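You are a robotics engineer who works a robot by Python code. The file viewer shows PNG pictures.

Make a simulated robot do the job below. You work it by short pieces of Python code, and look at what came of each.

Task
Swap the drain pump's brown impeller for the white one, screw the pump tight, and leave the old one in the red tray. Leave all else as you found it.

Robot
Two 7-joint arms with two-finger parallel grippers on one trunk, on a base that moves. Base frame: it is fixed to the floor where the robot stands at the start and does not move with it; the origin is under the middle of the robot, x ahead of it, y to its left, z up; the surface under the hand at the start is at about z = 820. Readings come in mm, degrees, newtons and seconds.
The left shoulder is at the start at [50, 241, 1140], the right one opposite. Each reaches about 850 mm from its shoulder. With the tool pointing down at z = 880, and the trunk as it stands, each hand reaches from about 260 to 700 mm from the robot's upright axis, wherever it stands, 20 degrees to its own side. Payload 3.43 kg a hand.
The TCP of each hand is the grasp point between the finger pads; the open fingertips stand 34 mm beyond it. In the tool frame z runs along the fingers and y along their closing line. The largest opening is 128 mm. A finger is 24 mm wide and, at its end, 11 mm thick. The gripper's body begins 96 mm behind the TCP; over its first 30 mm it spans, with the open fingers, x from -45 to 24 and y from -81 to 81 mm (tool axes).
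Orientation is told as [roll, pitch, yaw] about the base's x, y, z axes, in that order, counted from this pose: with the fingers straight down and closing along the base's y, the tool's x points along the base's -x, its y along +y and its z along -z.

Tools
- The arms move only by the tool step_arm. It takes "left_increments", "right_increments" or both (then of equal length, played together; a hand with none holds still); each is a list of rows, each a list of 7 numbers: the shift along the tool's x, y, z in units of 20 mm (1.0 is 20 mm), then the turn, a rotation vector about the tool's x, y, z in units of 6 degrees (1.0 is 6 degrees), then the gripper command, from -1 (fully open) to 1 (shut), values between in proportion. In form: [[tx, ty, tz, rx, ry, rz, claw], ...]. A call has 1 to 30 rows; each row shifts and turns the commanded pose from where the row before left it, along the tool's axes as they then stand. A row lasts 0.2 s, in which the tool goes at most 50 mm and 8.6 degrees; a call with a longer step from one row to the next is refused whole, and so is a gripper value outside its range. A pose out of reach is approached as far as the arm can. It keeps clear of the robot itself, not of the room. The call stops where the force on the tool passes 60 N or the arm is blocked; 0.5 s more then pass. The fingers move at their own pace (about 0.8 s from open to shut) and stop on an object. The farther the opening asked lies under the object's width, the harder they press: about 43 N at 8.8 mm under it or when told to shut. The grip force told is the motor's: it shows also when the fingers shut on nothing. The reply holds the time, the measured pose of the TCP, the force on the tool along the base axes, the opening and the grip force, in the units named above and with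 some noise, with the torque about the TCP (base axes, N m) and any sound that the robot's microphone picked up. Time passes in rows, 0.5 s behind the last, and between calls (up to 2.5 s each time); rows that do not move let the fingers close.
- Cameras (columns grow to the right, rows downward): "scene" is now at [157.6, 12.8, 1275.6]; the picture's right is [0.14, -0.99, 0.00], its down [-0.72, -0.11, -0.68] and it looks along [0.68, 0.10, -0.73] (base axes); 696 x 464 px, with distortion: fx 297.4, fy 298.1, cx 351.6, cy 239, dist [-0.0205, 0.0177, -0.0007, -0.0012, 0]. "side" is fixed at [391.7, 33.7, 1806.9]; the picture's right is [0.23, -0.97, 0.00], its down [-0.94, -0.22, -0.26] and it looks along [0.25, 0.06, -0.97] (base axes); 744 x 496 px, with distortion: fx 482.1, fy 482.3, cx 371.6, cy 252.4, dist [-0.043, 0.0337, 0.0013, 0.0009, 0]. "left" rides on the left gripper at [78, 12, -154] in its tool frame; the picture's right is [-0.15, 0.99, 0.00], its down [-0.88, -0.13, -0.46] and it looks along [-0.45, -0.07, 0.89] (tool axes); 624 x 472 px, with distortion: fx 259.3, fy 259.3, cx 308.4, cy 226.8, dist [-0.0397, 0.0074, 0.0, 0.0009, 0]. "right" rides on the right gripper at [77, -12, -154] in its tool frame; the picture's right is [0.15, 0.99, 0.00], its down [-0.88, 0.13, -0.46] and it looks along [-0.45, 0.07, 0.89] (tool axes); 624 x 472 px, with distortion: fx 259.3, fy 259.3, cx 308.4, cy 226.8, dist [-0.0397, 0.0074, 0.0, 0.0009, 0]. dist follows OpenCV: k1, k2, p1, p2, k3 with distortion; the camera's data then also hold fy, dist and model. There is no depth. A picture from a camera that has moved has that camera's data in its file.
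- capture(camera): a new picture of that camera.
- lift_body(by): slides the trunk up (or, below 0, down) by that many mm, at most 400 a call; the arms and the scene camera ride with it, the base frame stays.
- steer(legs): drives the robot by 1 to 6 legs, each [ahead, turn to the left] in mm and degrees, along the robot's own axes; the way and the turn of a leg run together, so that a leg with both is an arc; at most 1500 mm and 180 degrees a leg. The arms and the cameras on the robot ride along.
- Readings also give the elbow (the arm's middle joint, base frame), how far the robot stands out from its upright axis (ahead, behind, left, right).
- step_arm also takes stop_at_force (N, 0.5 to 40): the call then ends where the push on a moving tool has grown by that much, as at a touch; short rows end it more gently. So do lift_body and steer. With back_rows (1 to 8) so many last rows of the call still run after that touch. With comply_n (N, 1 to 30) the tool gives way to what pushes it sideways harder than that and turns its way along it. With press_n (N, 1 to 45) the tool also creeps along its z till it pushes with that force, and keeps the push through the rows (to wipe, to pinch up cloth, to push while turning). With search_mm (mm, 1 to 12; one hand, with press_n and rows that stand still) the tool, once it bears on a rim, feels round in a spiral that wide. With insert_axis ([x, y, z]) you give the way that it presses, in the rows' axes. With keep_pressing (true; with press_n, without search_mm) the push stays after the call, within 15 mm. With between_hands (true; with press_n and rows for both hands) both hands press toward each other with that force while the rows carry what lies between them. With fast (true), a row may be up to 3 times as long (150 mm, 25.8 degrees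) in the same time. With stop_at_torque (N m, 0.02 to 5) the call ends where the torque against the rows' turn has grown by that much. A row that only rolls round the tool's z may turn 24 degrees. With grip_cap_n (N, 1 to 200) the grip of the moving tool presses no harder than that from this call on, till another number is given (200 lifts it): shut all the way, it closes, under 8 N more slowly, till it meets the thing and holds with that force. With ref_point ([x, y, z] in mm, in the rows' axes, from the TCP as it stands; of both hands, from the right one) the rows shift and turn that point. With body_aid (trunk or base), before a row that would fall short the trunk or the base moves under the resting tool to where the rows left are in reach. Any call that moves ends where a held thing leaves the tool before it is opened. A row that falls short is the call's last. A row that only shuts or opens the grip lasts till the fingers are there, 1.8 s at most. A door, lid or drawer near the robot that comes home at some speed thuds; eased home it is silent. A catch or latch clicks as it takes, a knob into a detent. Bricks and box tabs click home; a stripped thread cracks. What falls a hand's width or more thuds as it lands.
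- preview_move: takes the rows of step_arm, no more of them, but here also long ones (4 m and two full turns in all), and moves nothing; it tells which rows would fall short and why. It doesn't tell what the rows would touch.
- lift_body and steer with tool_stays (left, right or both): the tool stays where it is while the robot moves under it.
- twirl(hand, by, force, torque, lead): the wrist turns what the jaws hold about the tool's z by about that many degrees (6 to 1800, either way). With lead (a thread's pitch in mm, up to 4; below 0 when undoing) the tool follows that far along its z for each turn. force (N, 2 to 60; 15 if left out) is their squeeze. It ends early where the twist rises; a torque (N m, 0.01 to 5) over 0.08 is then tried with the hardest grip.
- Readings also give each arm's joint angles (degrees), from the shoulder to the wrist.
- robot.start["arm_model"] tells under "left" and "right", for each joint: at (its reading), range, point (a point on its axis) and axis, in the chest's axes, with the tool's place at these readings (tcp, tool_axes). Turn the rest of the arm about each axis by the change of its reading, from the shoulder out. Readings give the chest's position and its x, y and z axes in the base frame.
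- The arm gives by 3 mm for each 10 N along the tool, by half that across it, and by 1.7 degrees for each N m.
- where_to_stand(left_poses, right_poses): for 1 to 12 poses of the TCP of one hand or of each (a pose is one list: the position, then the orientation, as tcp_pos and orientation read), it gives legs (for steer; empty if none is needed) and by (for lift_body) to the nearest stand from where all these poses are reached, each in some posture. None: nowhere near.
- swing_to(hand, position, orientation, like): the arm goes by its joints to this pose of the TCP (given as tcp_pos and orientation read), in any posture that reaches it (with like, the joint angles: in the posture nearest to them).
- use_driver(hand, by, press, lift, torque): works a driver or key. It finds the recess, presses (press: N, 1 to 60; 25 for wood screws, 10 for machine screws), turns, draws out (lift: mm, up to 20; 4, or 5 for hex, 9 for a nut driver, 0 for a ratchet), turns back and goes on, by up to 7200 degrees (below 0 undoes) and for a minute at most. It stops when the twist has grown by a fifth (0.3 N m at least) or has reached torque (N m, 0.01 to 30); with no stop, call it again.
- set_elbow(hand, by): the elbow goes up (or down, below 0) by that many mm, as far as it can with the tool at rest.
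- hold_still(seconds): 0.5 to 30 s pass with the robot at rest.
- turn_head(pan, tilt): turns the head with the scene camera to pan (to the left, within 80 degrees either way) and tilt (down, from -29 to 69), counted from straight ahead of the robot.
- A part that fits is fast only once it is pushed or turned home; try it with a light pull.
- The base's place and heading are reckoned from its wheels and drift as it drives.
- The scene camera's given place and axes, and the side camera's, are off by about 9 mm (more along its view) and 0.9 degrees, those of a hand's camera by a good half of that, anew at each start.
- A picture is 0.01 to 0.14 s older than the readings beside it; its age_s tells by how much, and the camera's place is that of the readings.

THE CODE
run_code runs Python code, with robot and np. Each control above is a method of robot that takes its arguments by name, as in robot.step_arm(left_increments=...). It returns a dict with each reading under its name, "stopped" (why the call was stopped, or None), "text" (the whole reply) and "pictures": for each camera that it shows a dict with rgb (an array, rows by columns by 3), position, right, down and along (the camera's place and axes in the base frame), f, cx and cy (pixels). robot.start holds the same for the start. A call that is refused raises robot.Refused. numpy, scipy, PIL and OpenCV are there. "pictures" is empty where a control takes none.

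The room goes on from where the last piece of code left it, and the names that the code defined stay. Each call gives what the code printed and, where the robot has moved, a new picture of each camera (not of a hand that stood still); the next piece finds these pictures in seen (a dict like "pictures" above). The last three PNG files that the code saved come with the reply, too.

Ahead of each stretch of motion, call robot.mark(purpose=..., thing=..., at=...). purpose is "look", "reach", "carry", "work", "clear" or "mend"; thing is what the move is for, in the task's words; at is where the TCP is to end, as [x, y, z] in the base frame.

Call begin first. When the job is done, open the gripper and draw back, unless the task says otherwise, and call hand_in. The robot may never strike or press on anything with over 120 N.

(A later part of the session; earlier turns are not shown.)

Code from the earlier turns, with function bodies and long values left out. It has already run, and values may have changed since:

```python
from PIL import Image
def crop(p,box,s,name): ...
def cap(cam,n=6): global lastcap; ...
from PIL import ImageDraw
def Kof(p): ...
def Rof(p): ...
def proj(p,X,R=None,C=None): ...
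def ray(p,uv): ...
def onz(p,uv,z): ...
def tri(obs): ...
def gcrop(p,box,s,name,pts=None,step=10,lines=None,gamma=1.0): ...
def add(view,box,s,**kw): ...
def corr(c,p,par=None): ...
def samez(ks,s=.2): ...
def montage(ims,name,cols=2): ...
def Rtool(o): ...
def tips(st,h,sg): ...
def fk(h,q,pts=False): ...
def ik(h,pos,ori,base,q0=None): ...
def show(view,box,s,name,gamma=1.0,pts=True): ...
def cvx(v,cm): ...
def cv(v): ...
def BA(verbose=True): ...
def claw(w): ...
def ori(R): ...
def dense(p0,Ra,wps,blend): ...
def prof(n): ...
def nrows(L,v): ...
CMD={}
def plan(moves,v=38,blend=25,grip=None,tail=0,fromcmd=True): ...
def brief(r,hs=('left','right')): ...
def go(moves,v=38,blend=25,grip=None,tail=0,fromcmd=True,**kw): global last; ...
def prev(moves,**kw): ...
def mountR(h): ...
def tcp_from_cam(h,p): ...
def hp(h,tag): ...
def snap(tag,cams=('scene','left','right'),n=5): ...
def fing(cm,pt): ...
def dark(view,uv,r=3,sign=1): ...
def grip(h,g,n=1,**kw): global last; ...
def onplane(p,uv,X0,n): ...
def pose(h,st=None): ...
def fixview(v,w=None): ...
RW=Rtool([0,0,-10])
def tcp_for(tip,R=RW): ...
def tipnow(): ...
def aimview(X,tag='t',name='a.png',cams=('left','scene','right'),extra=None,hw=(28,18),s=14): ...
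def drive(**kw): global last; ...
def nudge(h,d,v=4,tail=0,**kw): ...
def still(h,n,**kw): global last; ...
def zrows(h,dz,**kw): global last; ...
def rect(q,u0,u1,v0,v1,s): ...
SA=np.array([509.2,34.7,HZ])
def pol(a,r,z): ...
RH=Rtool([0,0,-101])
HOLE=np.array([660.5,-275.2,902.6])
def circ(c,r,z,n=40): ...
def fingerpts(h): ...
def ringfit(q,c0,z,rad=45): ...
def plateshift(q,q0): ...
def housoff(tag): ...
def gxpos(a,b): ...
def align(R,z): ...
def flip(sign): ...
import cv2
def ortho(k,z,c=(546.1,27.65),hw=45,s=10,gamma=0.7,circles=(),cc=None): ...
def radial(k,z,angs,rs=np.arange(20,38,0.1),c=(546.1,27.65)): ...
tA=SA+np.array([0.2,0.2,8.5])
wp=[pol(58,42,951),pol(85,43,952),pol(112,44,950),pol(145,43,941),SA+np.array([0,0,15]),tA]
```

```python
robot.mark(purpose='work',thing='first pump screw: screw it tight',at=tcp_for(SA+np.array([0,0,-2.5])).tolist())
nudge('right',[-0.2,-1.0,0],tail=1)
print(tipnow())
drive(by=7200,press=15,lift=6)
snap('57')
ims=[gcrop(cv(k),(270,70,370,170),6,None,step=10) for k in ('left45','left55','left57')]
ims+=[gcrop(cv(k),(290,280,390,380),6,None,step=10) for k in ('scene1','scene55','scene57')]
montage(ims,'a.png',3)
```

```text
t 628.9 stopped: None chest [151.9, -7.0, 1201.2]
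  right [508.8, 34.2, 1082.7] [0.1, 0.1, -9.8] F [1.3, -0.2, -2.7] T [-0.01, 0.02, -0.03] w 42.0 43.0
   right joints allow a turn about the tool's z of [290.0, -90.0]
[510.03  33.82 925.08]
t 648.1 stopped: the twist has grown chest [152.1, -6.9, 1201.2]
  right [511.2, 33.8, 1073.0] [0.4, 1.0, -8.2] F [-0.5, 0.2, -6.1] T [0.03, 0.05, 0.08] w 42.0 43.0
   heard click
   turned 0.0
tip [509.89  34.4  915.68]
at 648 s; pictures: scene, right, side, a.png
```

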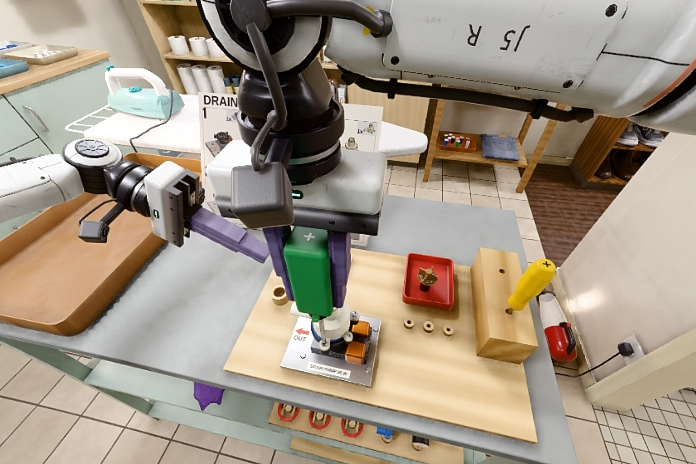

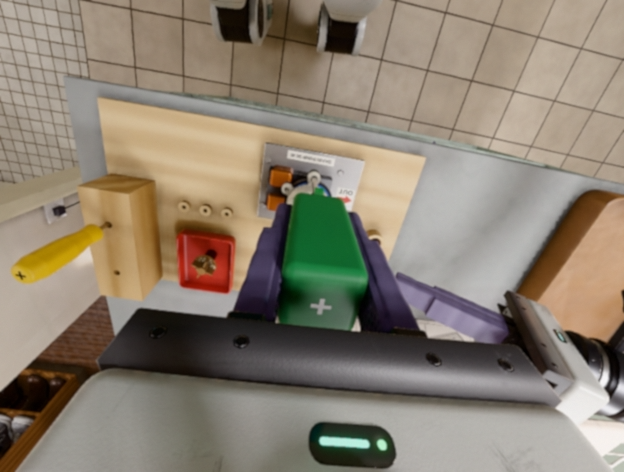

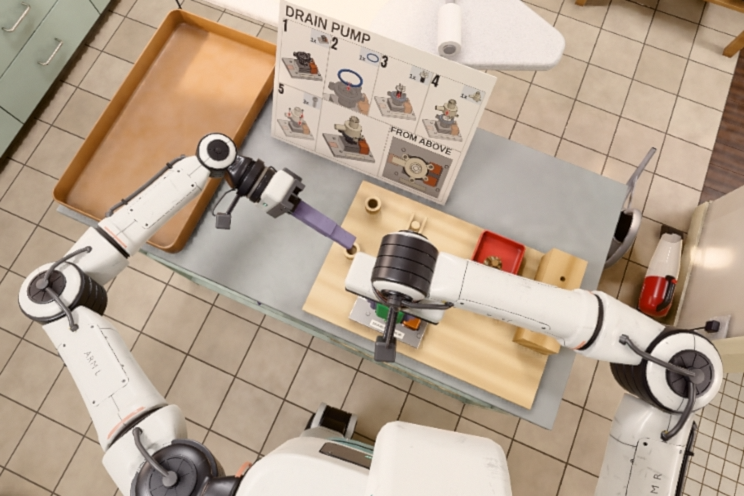

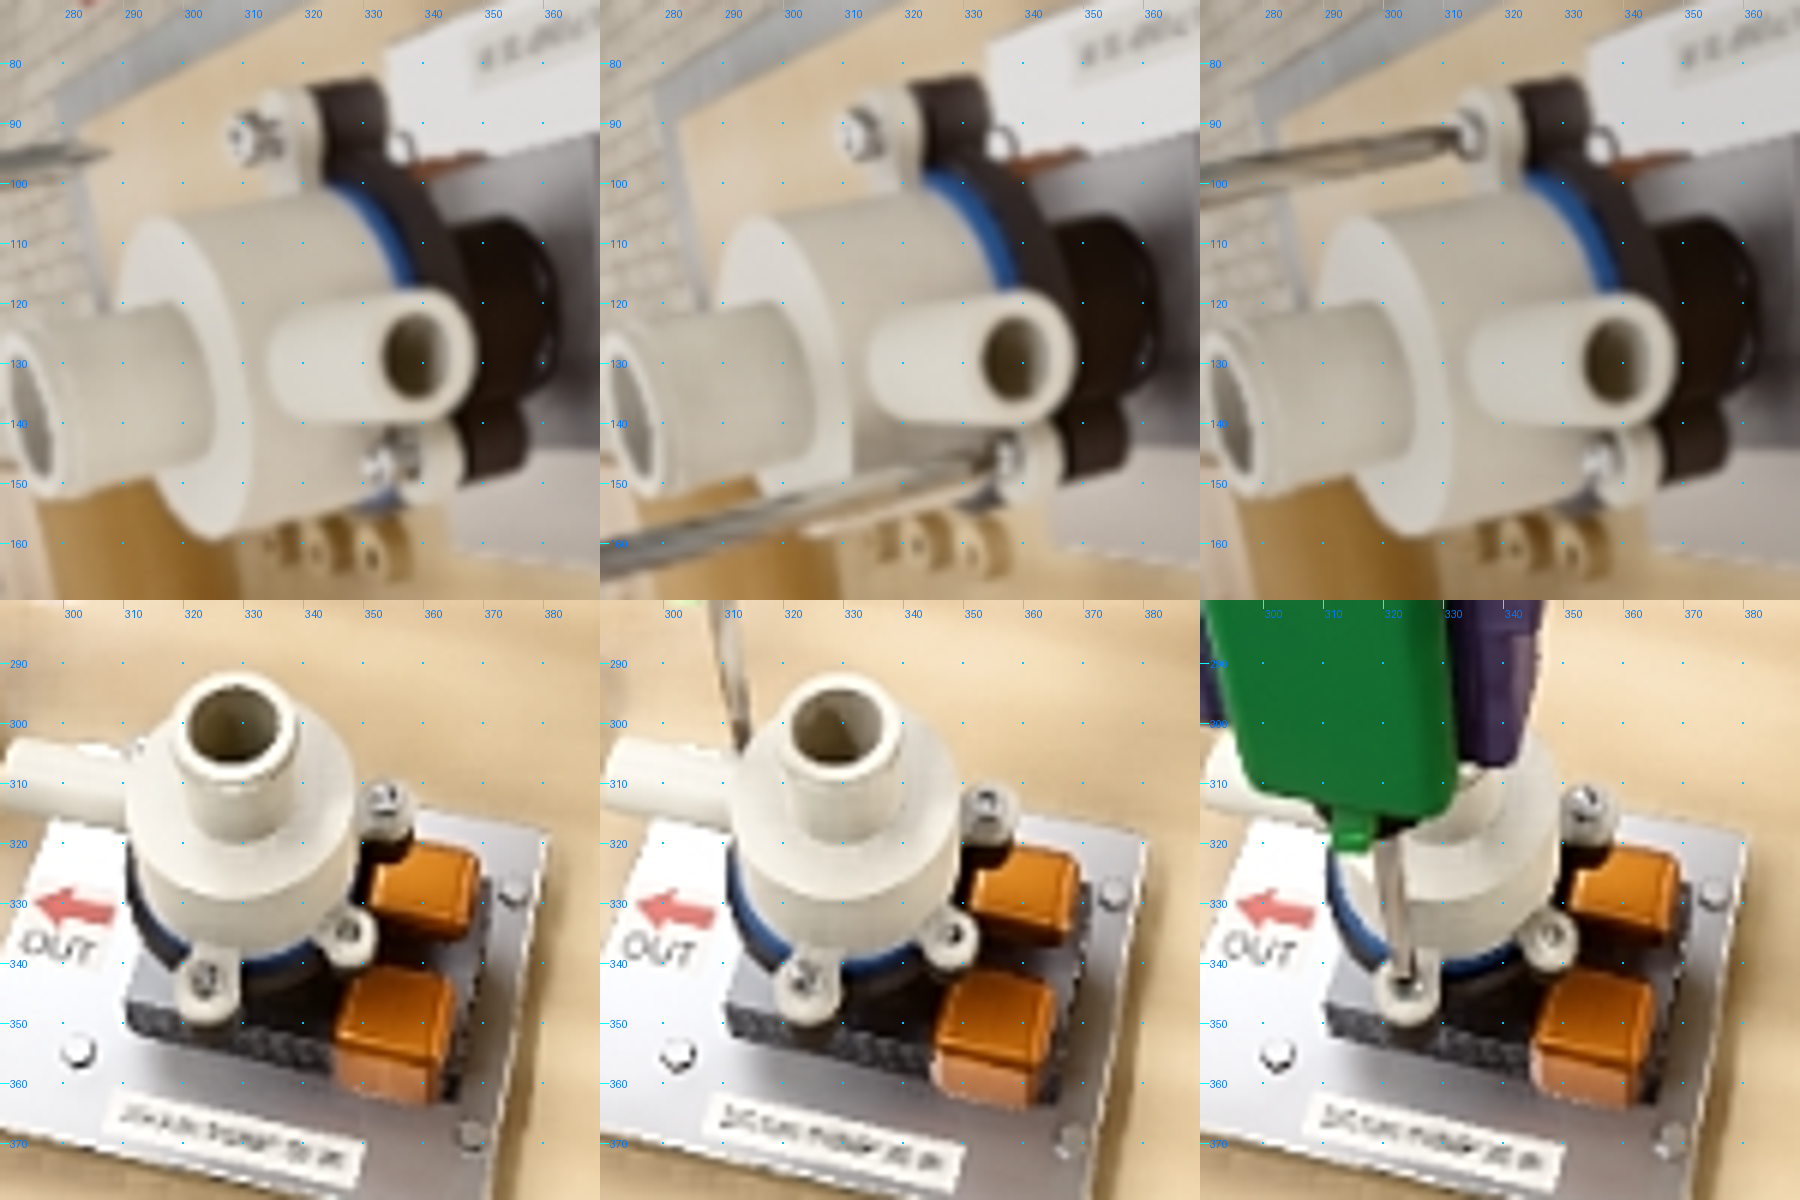

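```python
print(HOLE, ori(RH))
Rm=Rtool([0,0,-70]); R1=Rtool([0,0,-14]); R2=Rtool([0,0,-28])
pathR=[(tcp_for([509.5,34,935]),RW),(tcp_for(pol(200,52,950),R1),R1),(tcp_for(pol(258,72,955),R2),R2),(tcp_for([650,-150,947],Rm),Rm),(tcp_for(HOLE+np.array([0,0,28]),RH),RH),(tcp_for(HOLE+np.array([0,0,7]),RH),RH)]
pathL=[(np.array([585,255,1060.]),[-60,0,-12])]
prev({'right':pathR,'left':pathL},v=22,blend=10)
```

```text
[ 660.5 -275.2  902.6] [   0.    0. -101.]
26 rows: every row is in reach
at 648 s; pictures: scene, side
```

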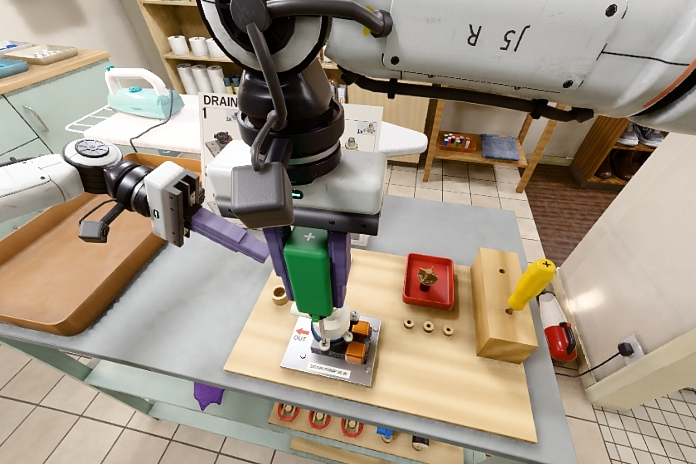

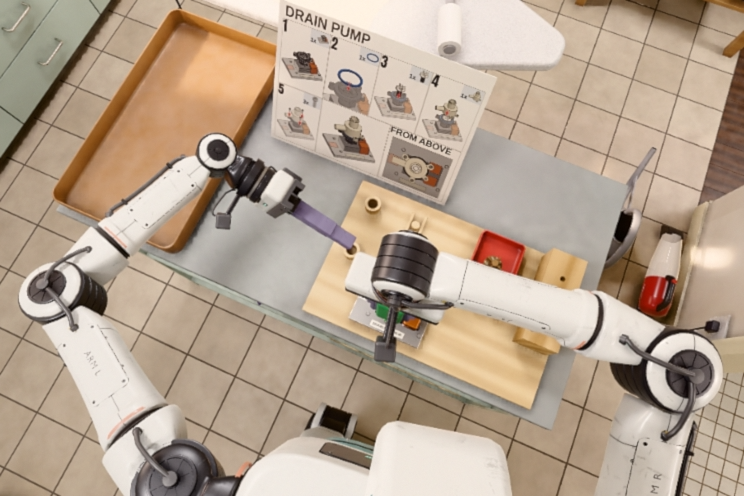

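```python
robot.mark(purpose='carry',thing='electric driver, back to its stand',at=tcp_for(HOLE+np.array([0,0,-63.5]),RH).tolist())
zrows('right',[-4,-7,-9])
go({'right':pathR[1:]},v=24,blend=10,tail=1)
print(tipnow(), HOLE)
aimview(HOLE,tag='58',cams=('scene','right'))
snap('58',('left','side'))
ims=[gcrop(cv(k),(270,70,370,170),8,None,step=10) for k in ('left45','left58')]
ims+=[gcrop(cv(k),(290,280,390,380),8,None,step=10) for k in ('scene1','scene58')]
montage(ims,'b.png',2)
```

```text
t 649.1 stopped: None chest [151.9, -7.0, 1201.2]
  right [510.8, 34.7, 1094.5] [0.4, 0.9, -8.3] F [-0.2, 0.3, -4.0] T [0.0, 0.01, -0.02] w 42.0 42.9
   right joints allow a turn about the tool's z of [290.0, -90.0]
t 654.1 stopped: None chest [152.0, -7.0, 1201.1]
  right [661.2, -274.5, 1065.0] [0.0, 0.0, -101.0] F [-0.7, 0.0, -3.3] T [0.01, 0.0, -0.01] w 42.0 42.6
   right joints allow a turn about the tool's z of [210.0, -130.0]
[ 660.71 -275.48  907.53] [ 660.5 -275.2  902.6]
at 654 s; pictures: scene, right, side, a.png, b.png
```

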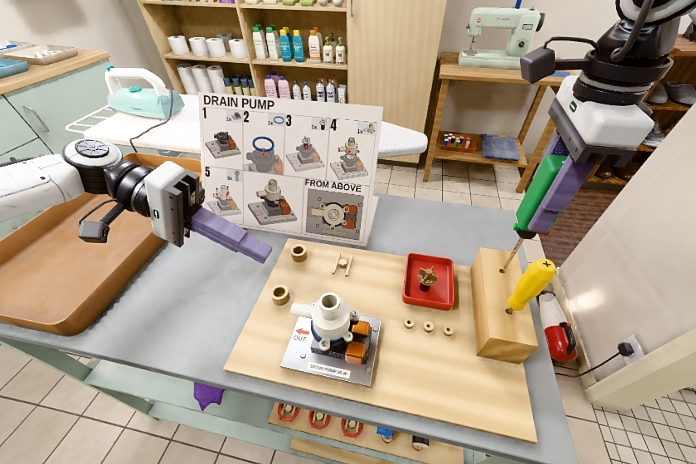

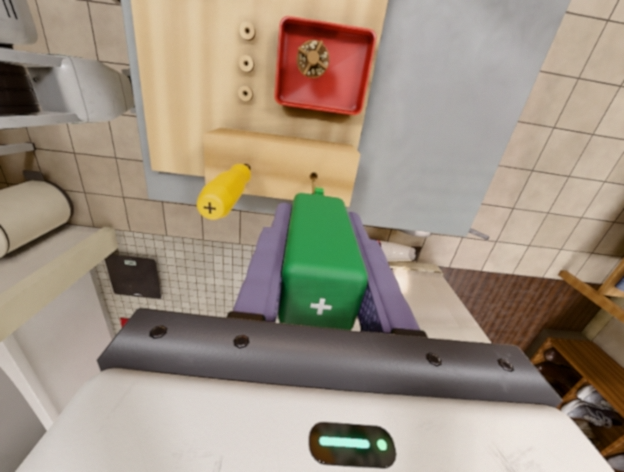

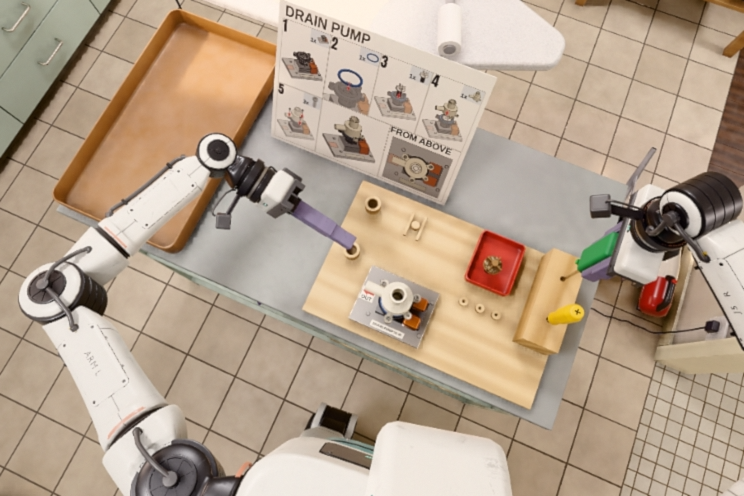

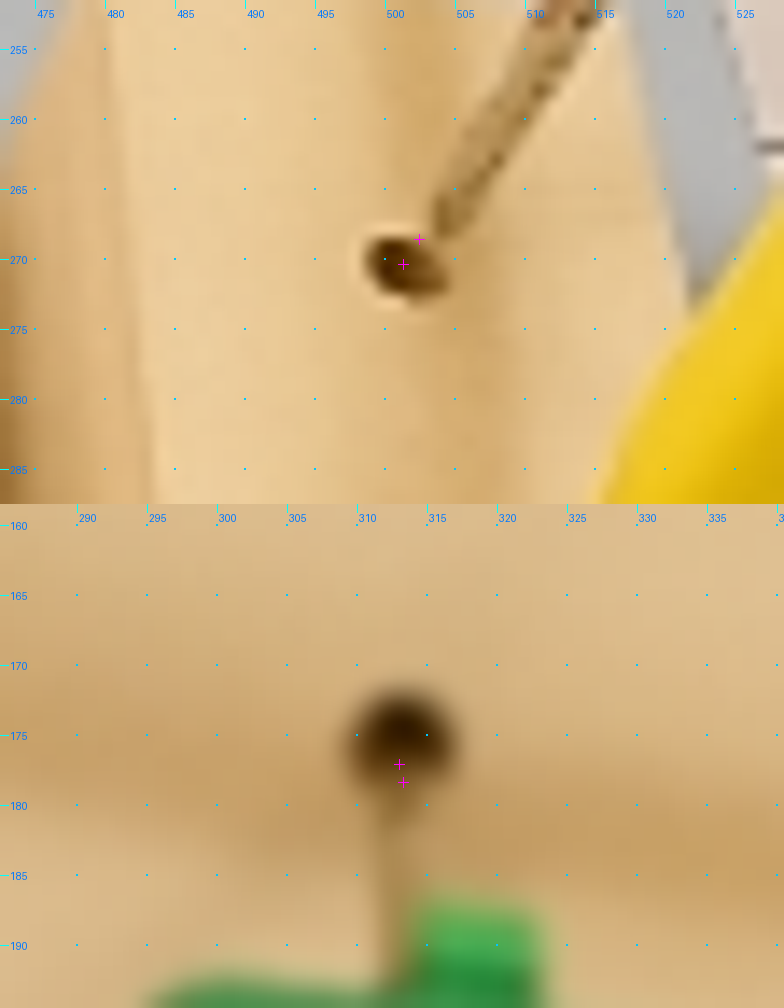

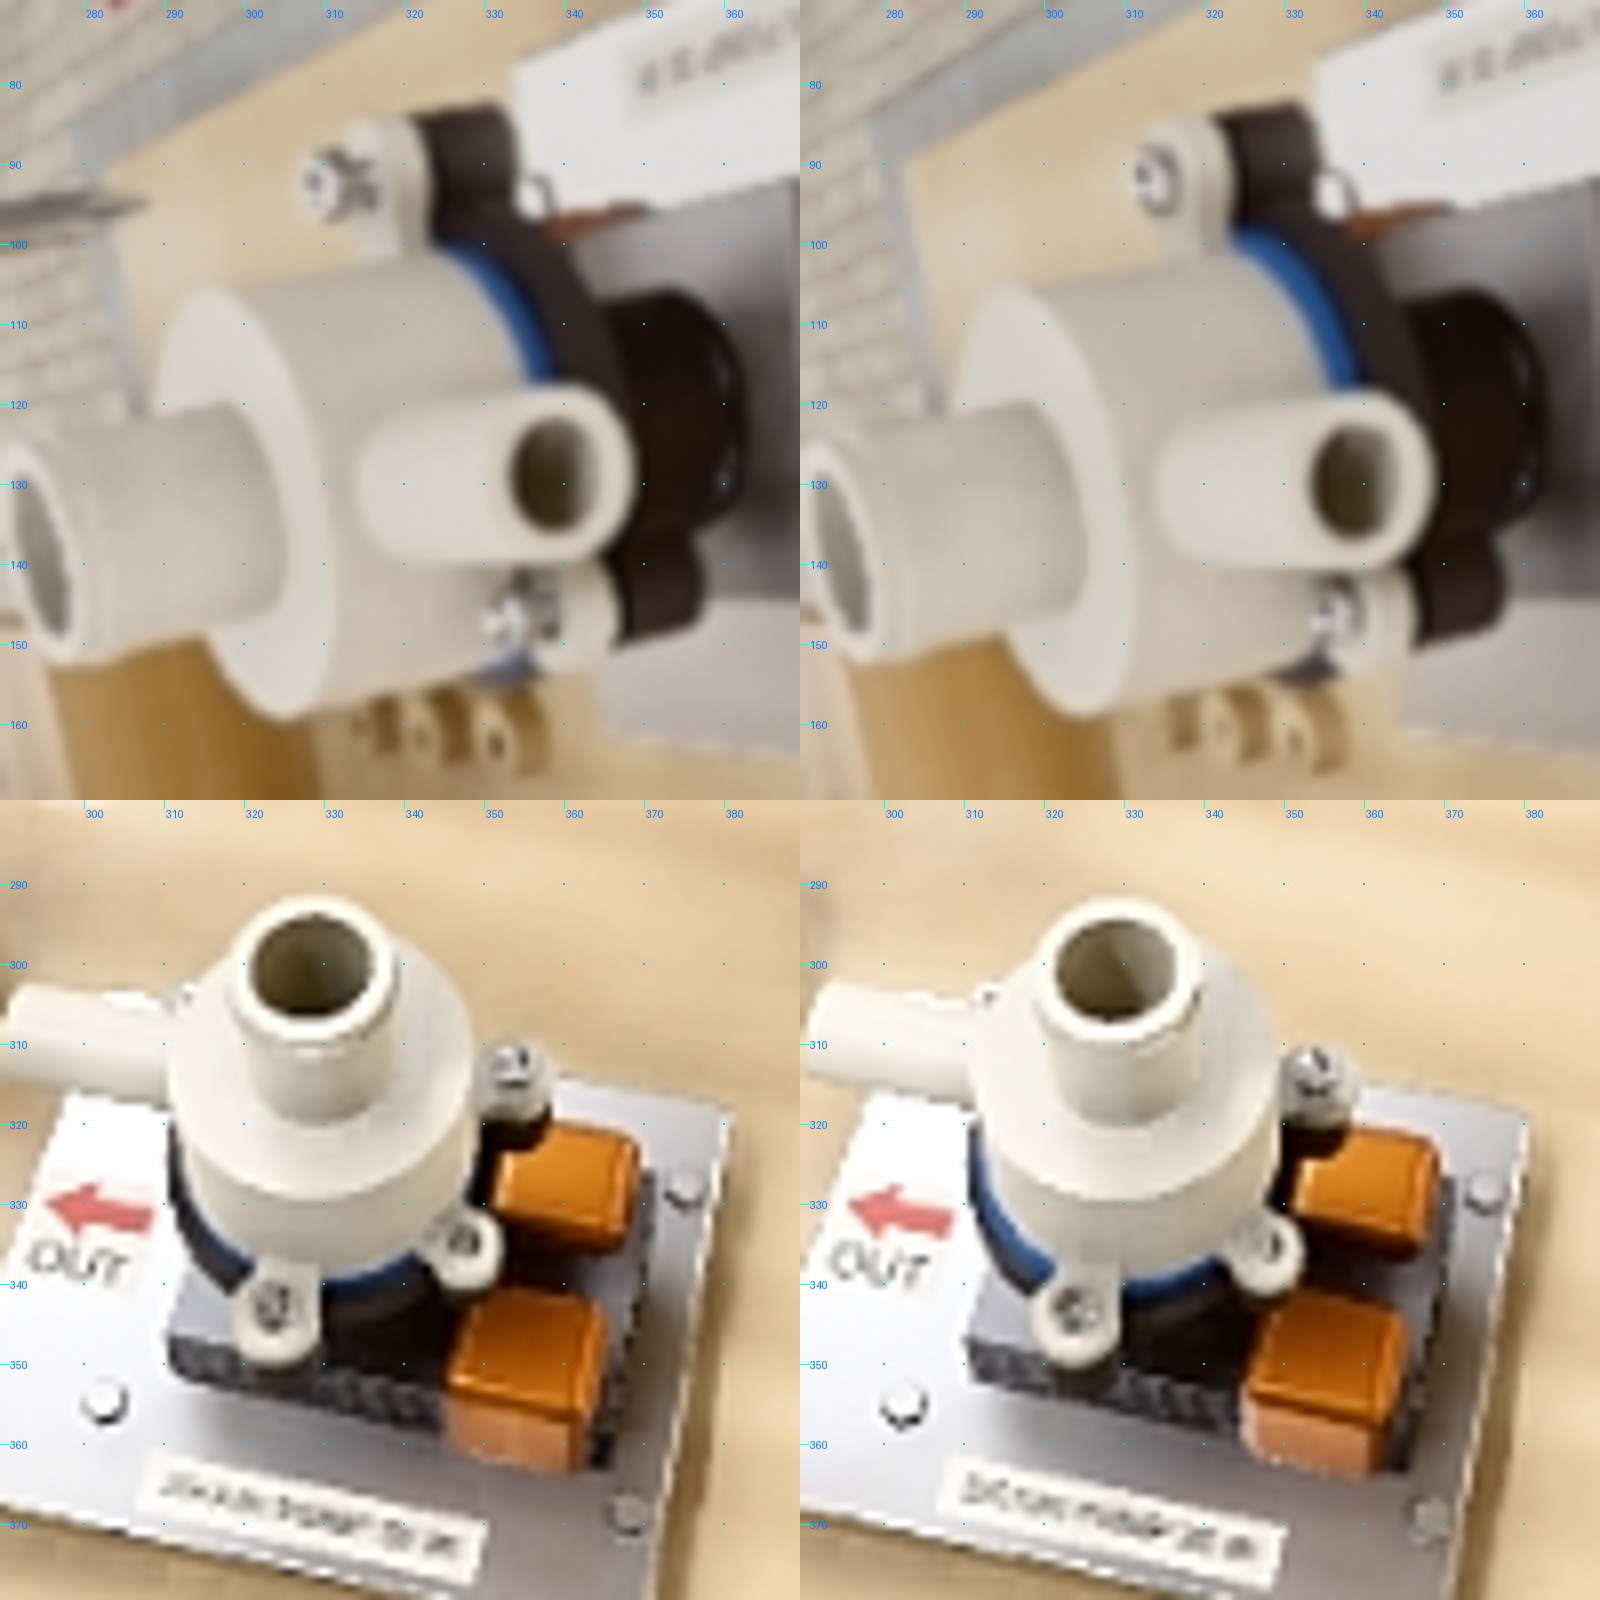

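```python
H2=HOLE+np.array([0.2,0.9,0])
go({'right':[(tcp_for(H2+np.array([0,0,1]),RH),RH),(tcp_for(H2+np.array([0,0,-64.0]),RH),RH)]},v=5,blend=2,stop_at_force=5)
print(tipnow())
```

```text
t 657.8 stopped: None chest [151.9, -7.1, 1201.1]
  right [661.7, -275.3, 997.3] [0.0, 0.0, -101.0] F [0.5, 0.1, -1.4] T [0.0, 0.0, -0.01] w 42.0 42.9
   right joints allow a turn about the tool's z of [210.0, -130.0]
[ 660.84 -276.11  839.9 ]
at 658 s; pictures: scene, right, side
```

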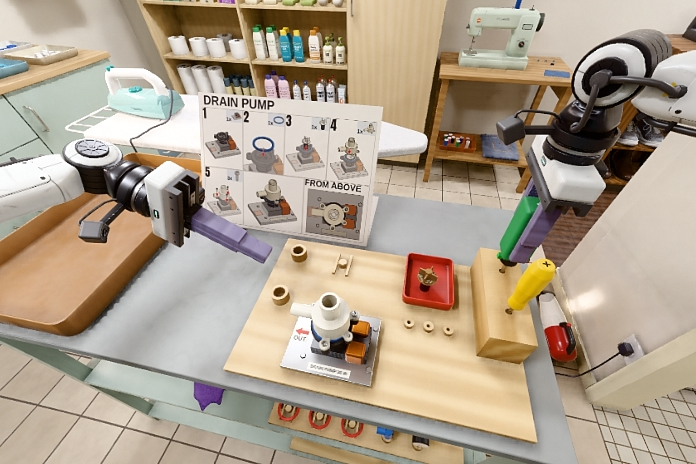

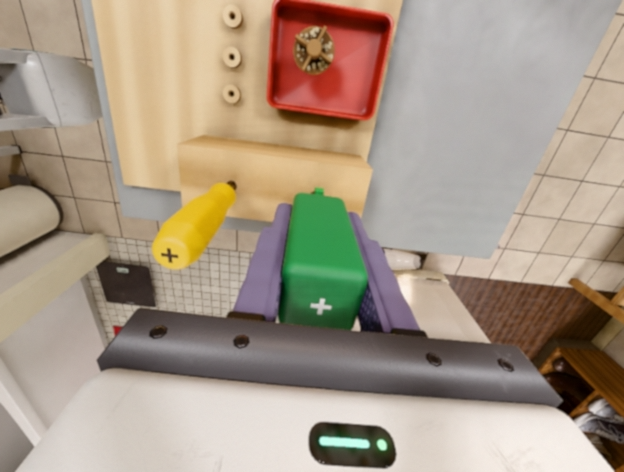

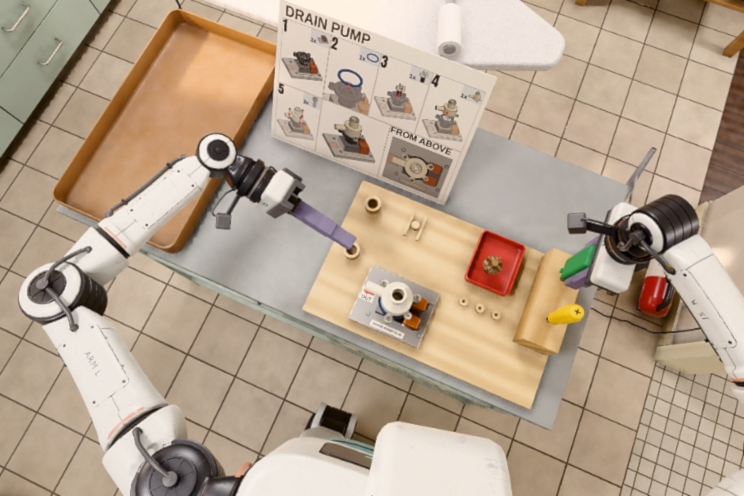

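```python
p,R=CMD['right']
robot.mark(purpose='clear',thing='electric driver',at=[float(p[0]),float(p[1]),1112.])
grip('right',claw(60))
go({'right':[(np.array([p[0],p[1],1112.]),RH)]},v=24)
snap('59',('scene','right','side'))
pathR=[(np.array([590,-270,1140.]),[0,0,-85])]
pathL=[(np.array([585,250,1065.]),[-58,0,-12])]
prev({'right':pathR,'left':pathL},v=22)
montage([gcrop(cv(k),(440,150,600,380),4,None,step=20) for k in ('scene1','scene59')],'a.png',2)
```

```text
t 658.6 stopped: None chest [151.8, -7.0, 1201.1]
  right [661.7, -275.3, 997.4] [0.1, 0.0, -101.0] F [0.2, 0.9, 0.4] T [-0.02, 0.02, 0.02] w 59.9 0.0
   left_mean force [0.03, 0.08, -0.12]
   right_mean force [0.01, 0.11, -0.53]
   right joints allow a turn about the tool's z of [210.0, -130.0]
t 660.4 stopped: None chest [153.0, -7.0, 1201.9]
  right [660.9, -273.2, 1112.6] [0.1, 0.0, -100.9] F [0.5, 0.1, -0.3] T [0.01, -0.01, 0.0] w 59.9 0.0
   right joints allow a turn about the tool's z of [220.0, -130.0]
8 rows: every row is in reach
at 660 s; pictures: scene, right, side, a.png
```

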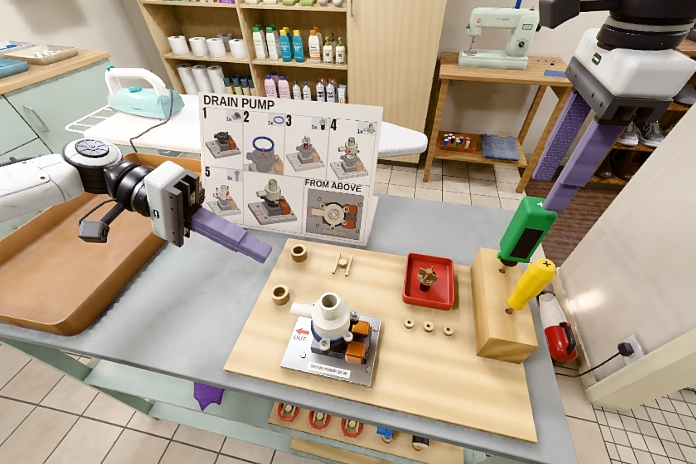

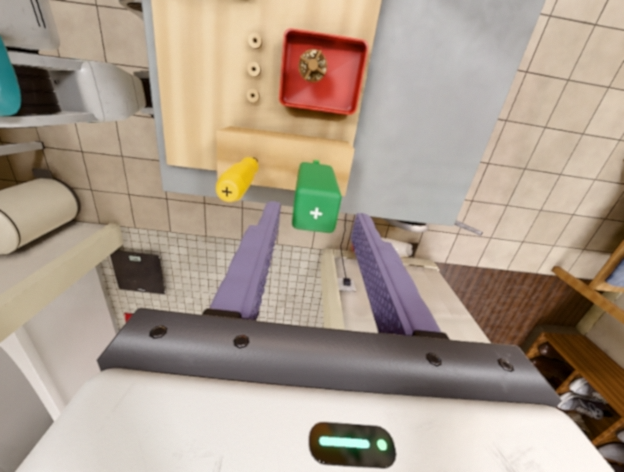

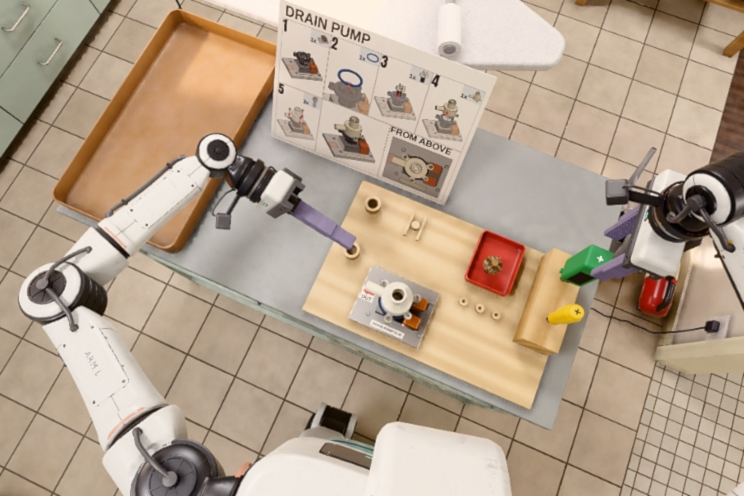

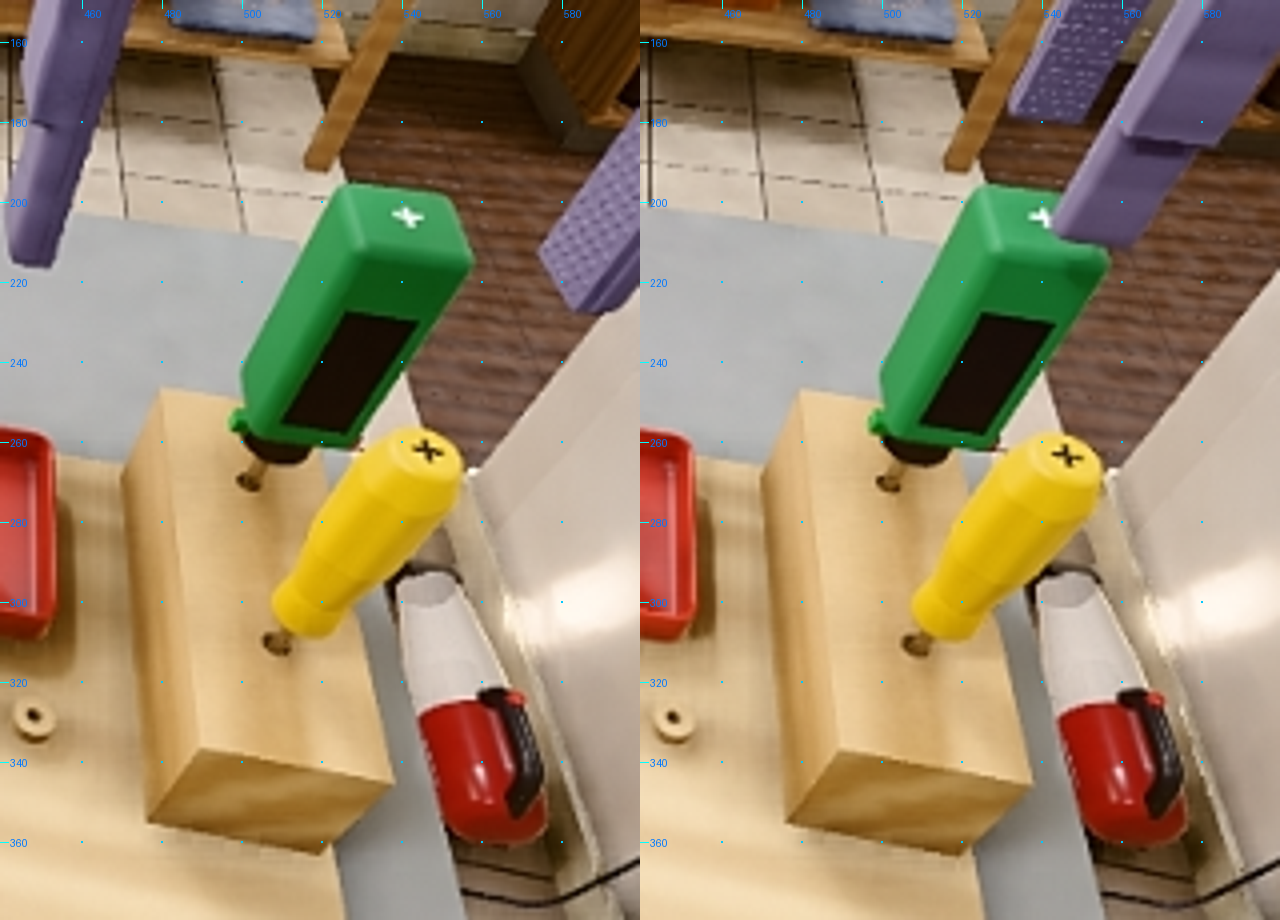

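```python
robot.mark(purpose='clear',thing='both hands, away from the drain pump and the driver',at=[590,-270,1140])
go({'right':pathR,'left':pathL},v=22,grip={'right':-1,'left':-1})
snap('60',('scene','side','left','right'))
montage([gcrop(cv('side0'),(0,0,744,496),1.2,None,step=1000),gcrop(cv('side60'),(0,0,744,496),1.2,None,step=1000),
         gcrop(cv('scene1'),(210,190,570,450),2.48,None,step=1000),gcrop(cv('scene60'),(210,190,570,450),2.48,None,step=1000)],'a.png',2)
```

```text
t 662.5 stopped: None chest [153.0, -7.1, 1201.8]
  right [589.5, -270.9, 1141.6] [0.3, -0.2, -85.2] F [0.5, 0.4, 0.5] T [0.01, -0.03, -0.01] w 127.7 0.0
  left [585.8, 250.7, 1064.6] [-58.1, 0.0, -11.9] F [-0.1, 0.6, -0.7] T [-0.01, 0.01, -0.02] w 127.6 0.0
   left joints allow a turn about the tool's z of [180.0, -170.0]
   right joints allow a turn about the tool's z of [240.0, -120.0]
at 662 s; pictures: scene, right, left, side, a.png
```

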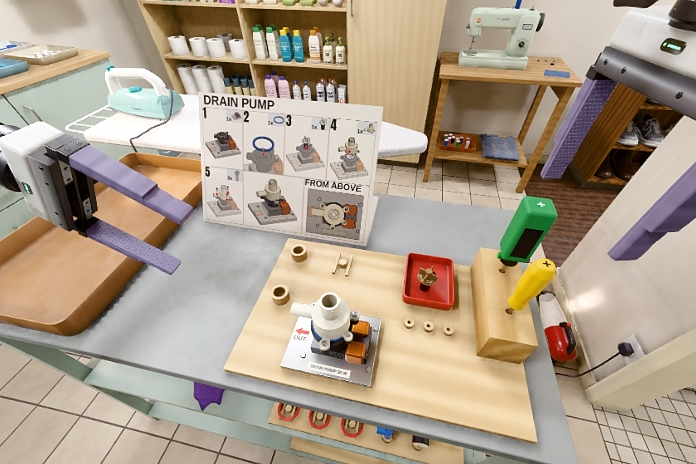

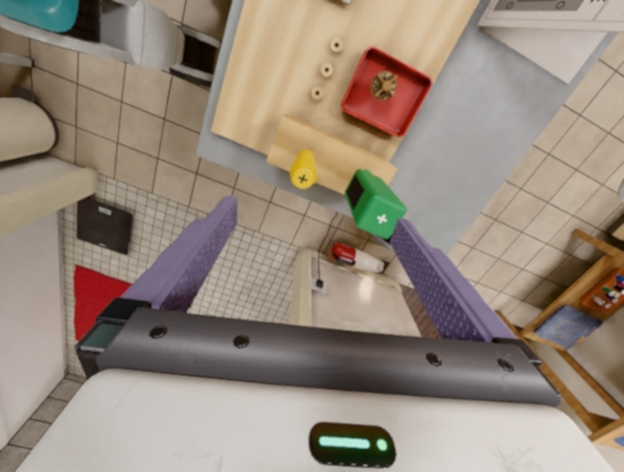

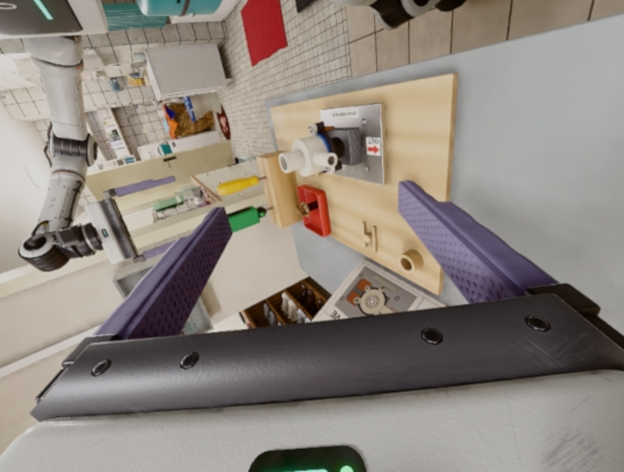

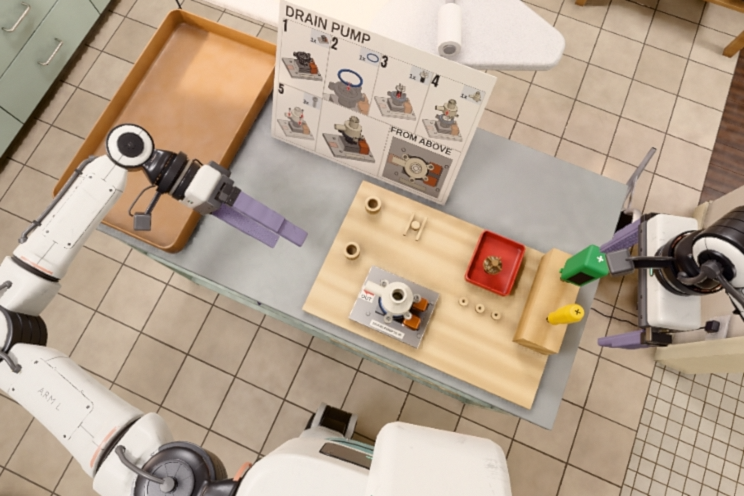

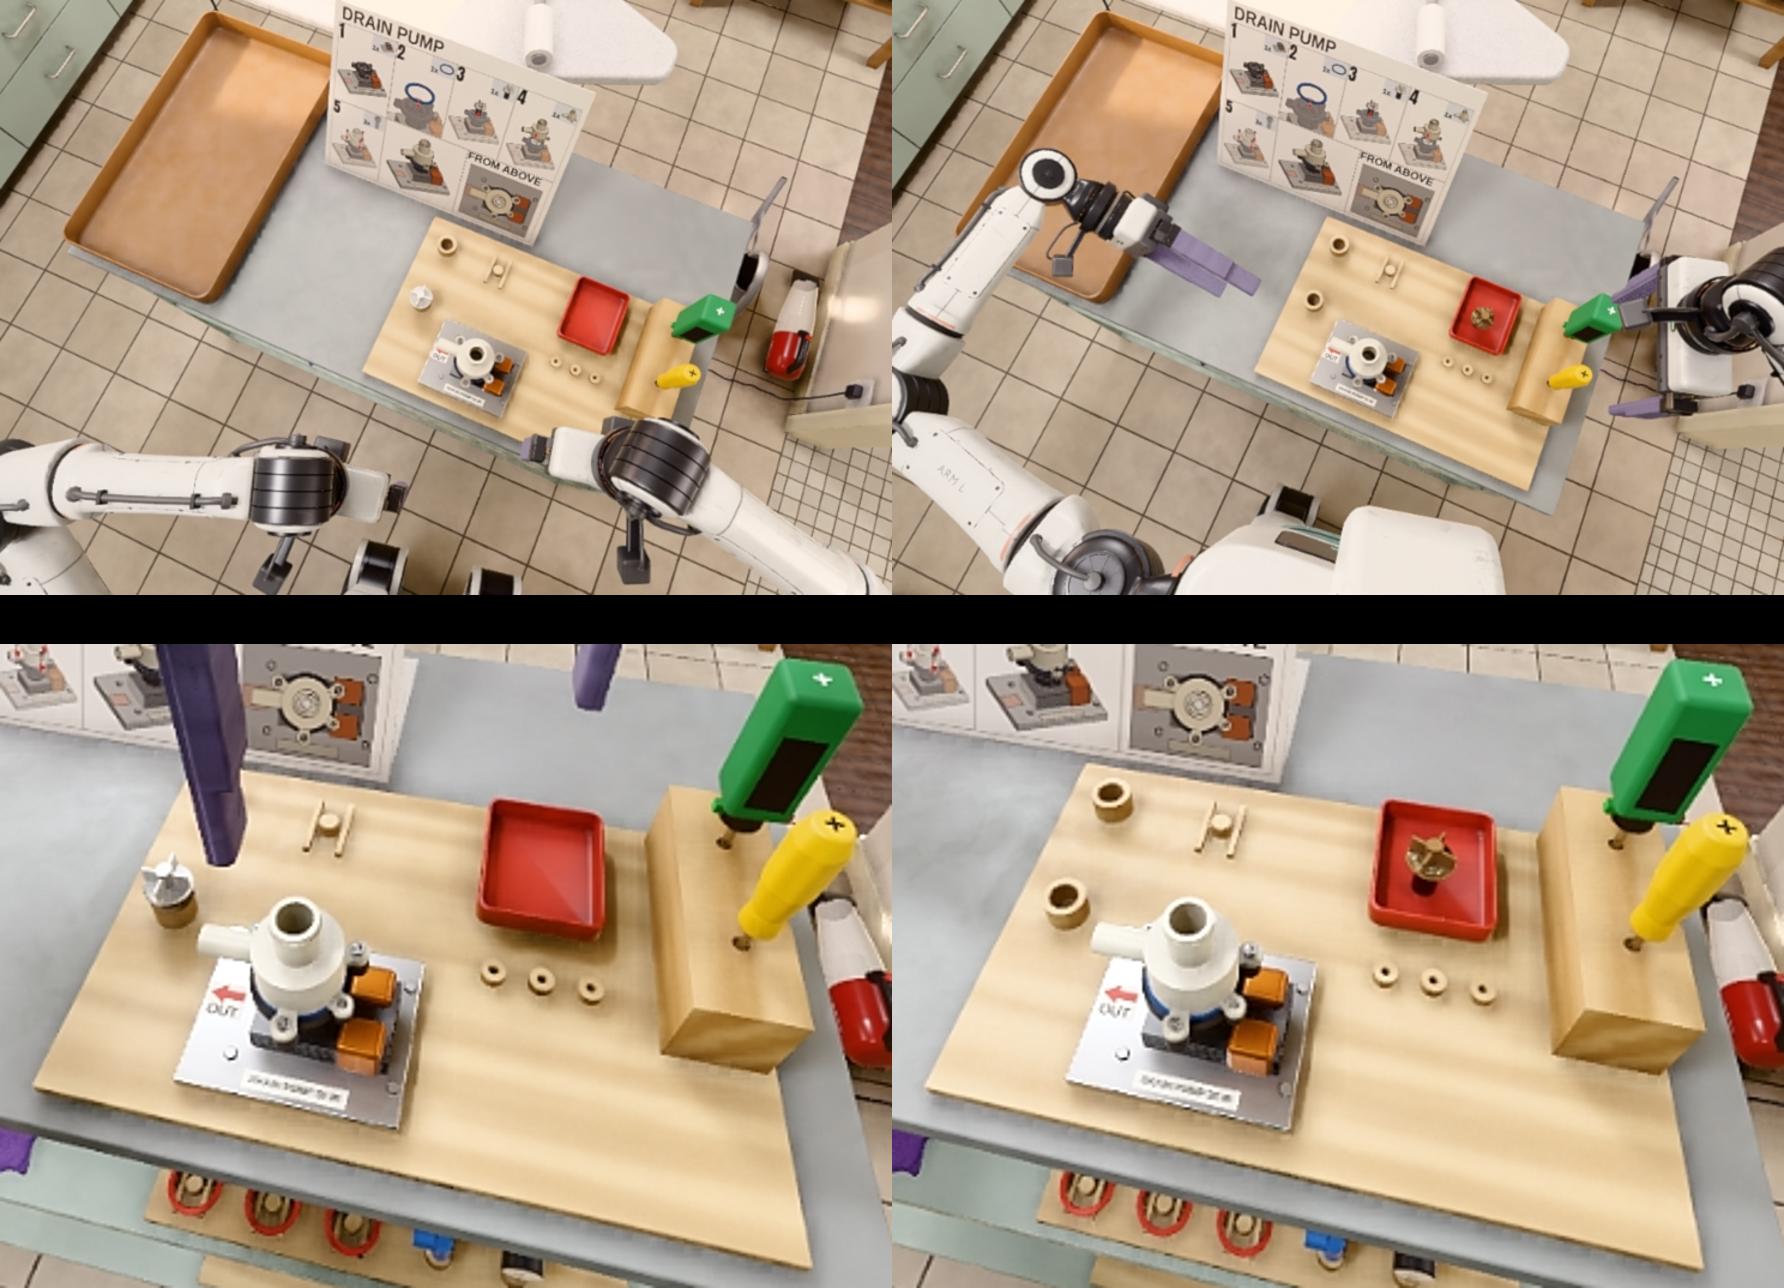

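Request:
hand_in()

```text
Handed in.
```

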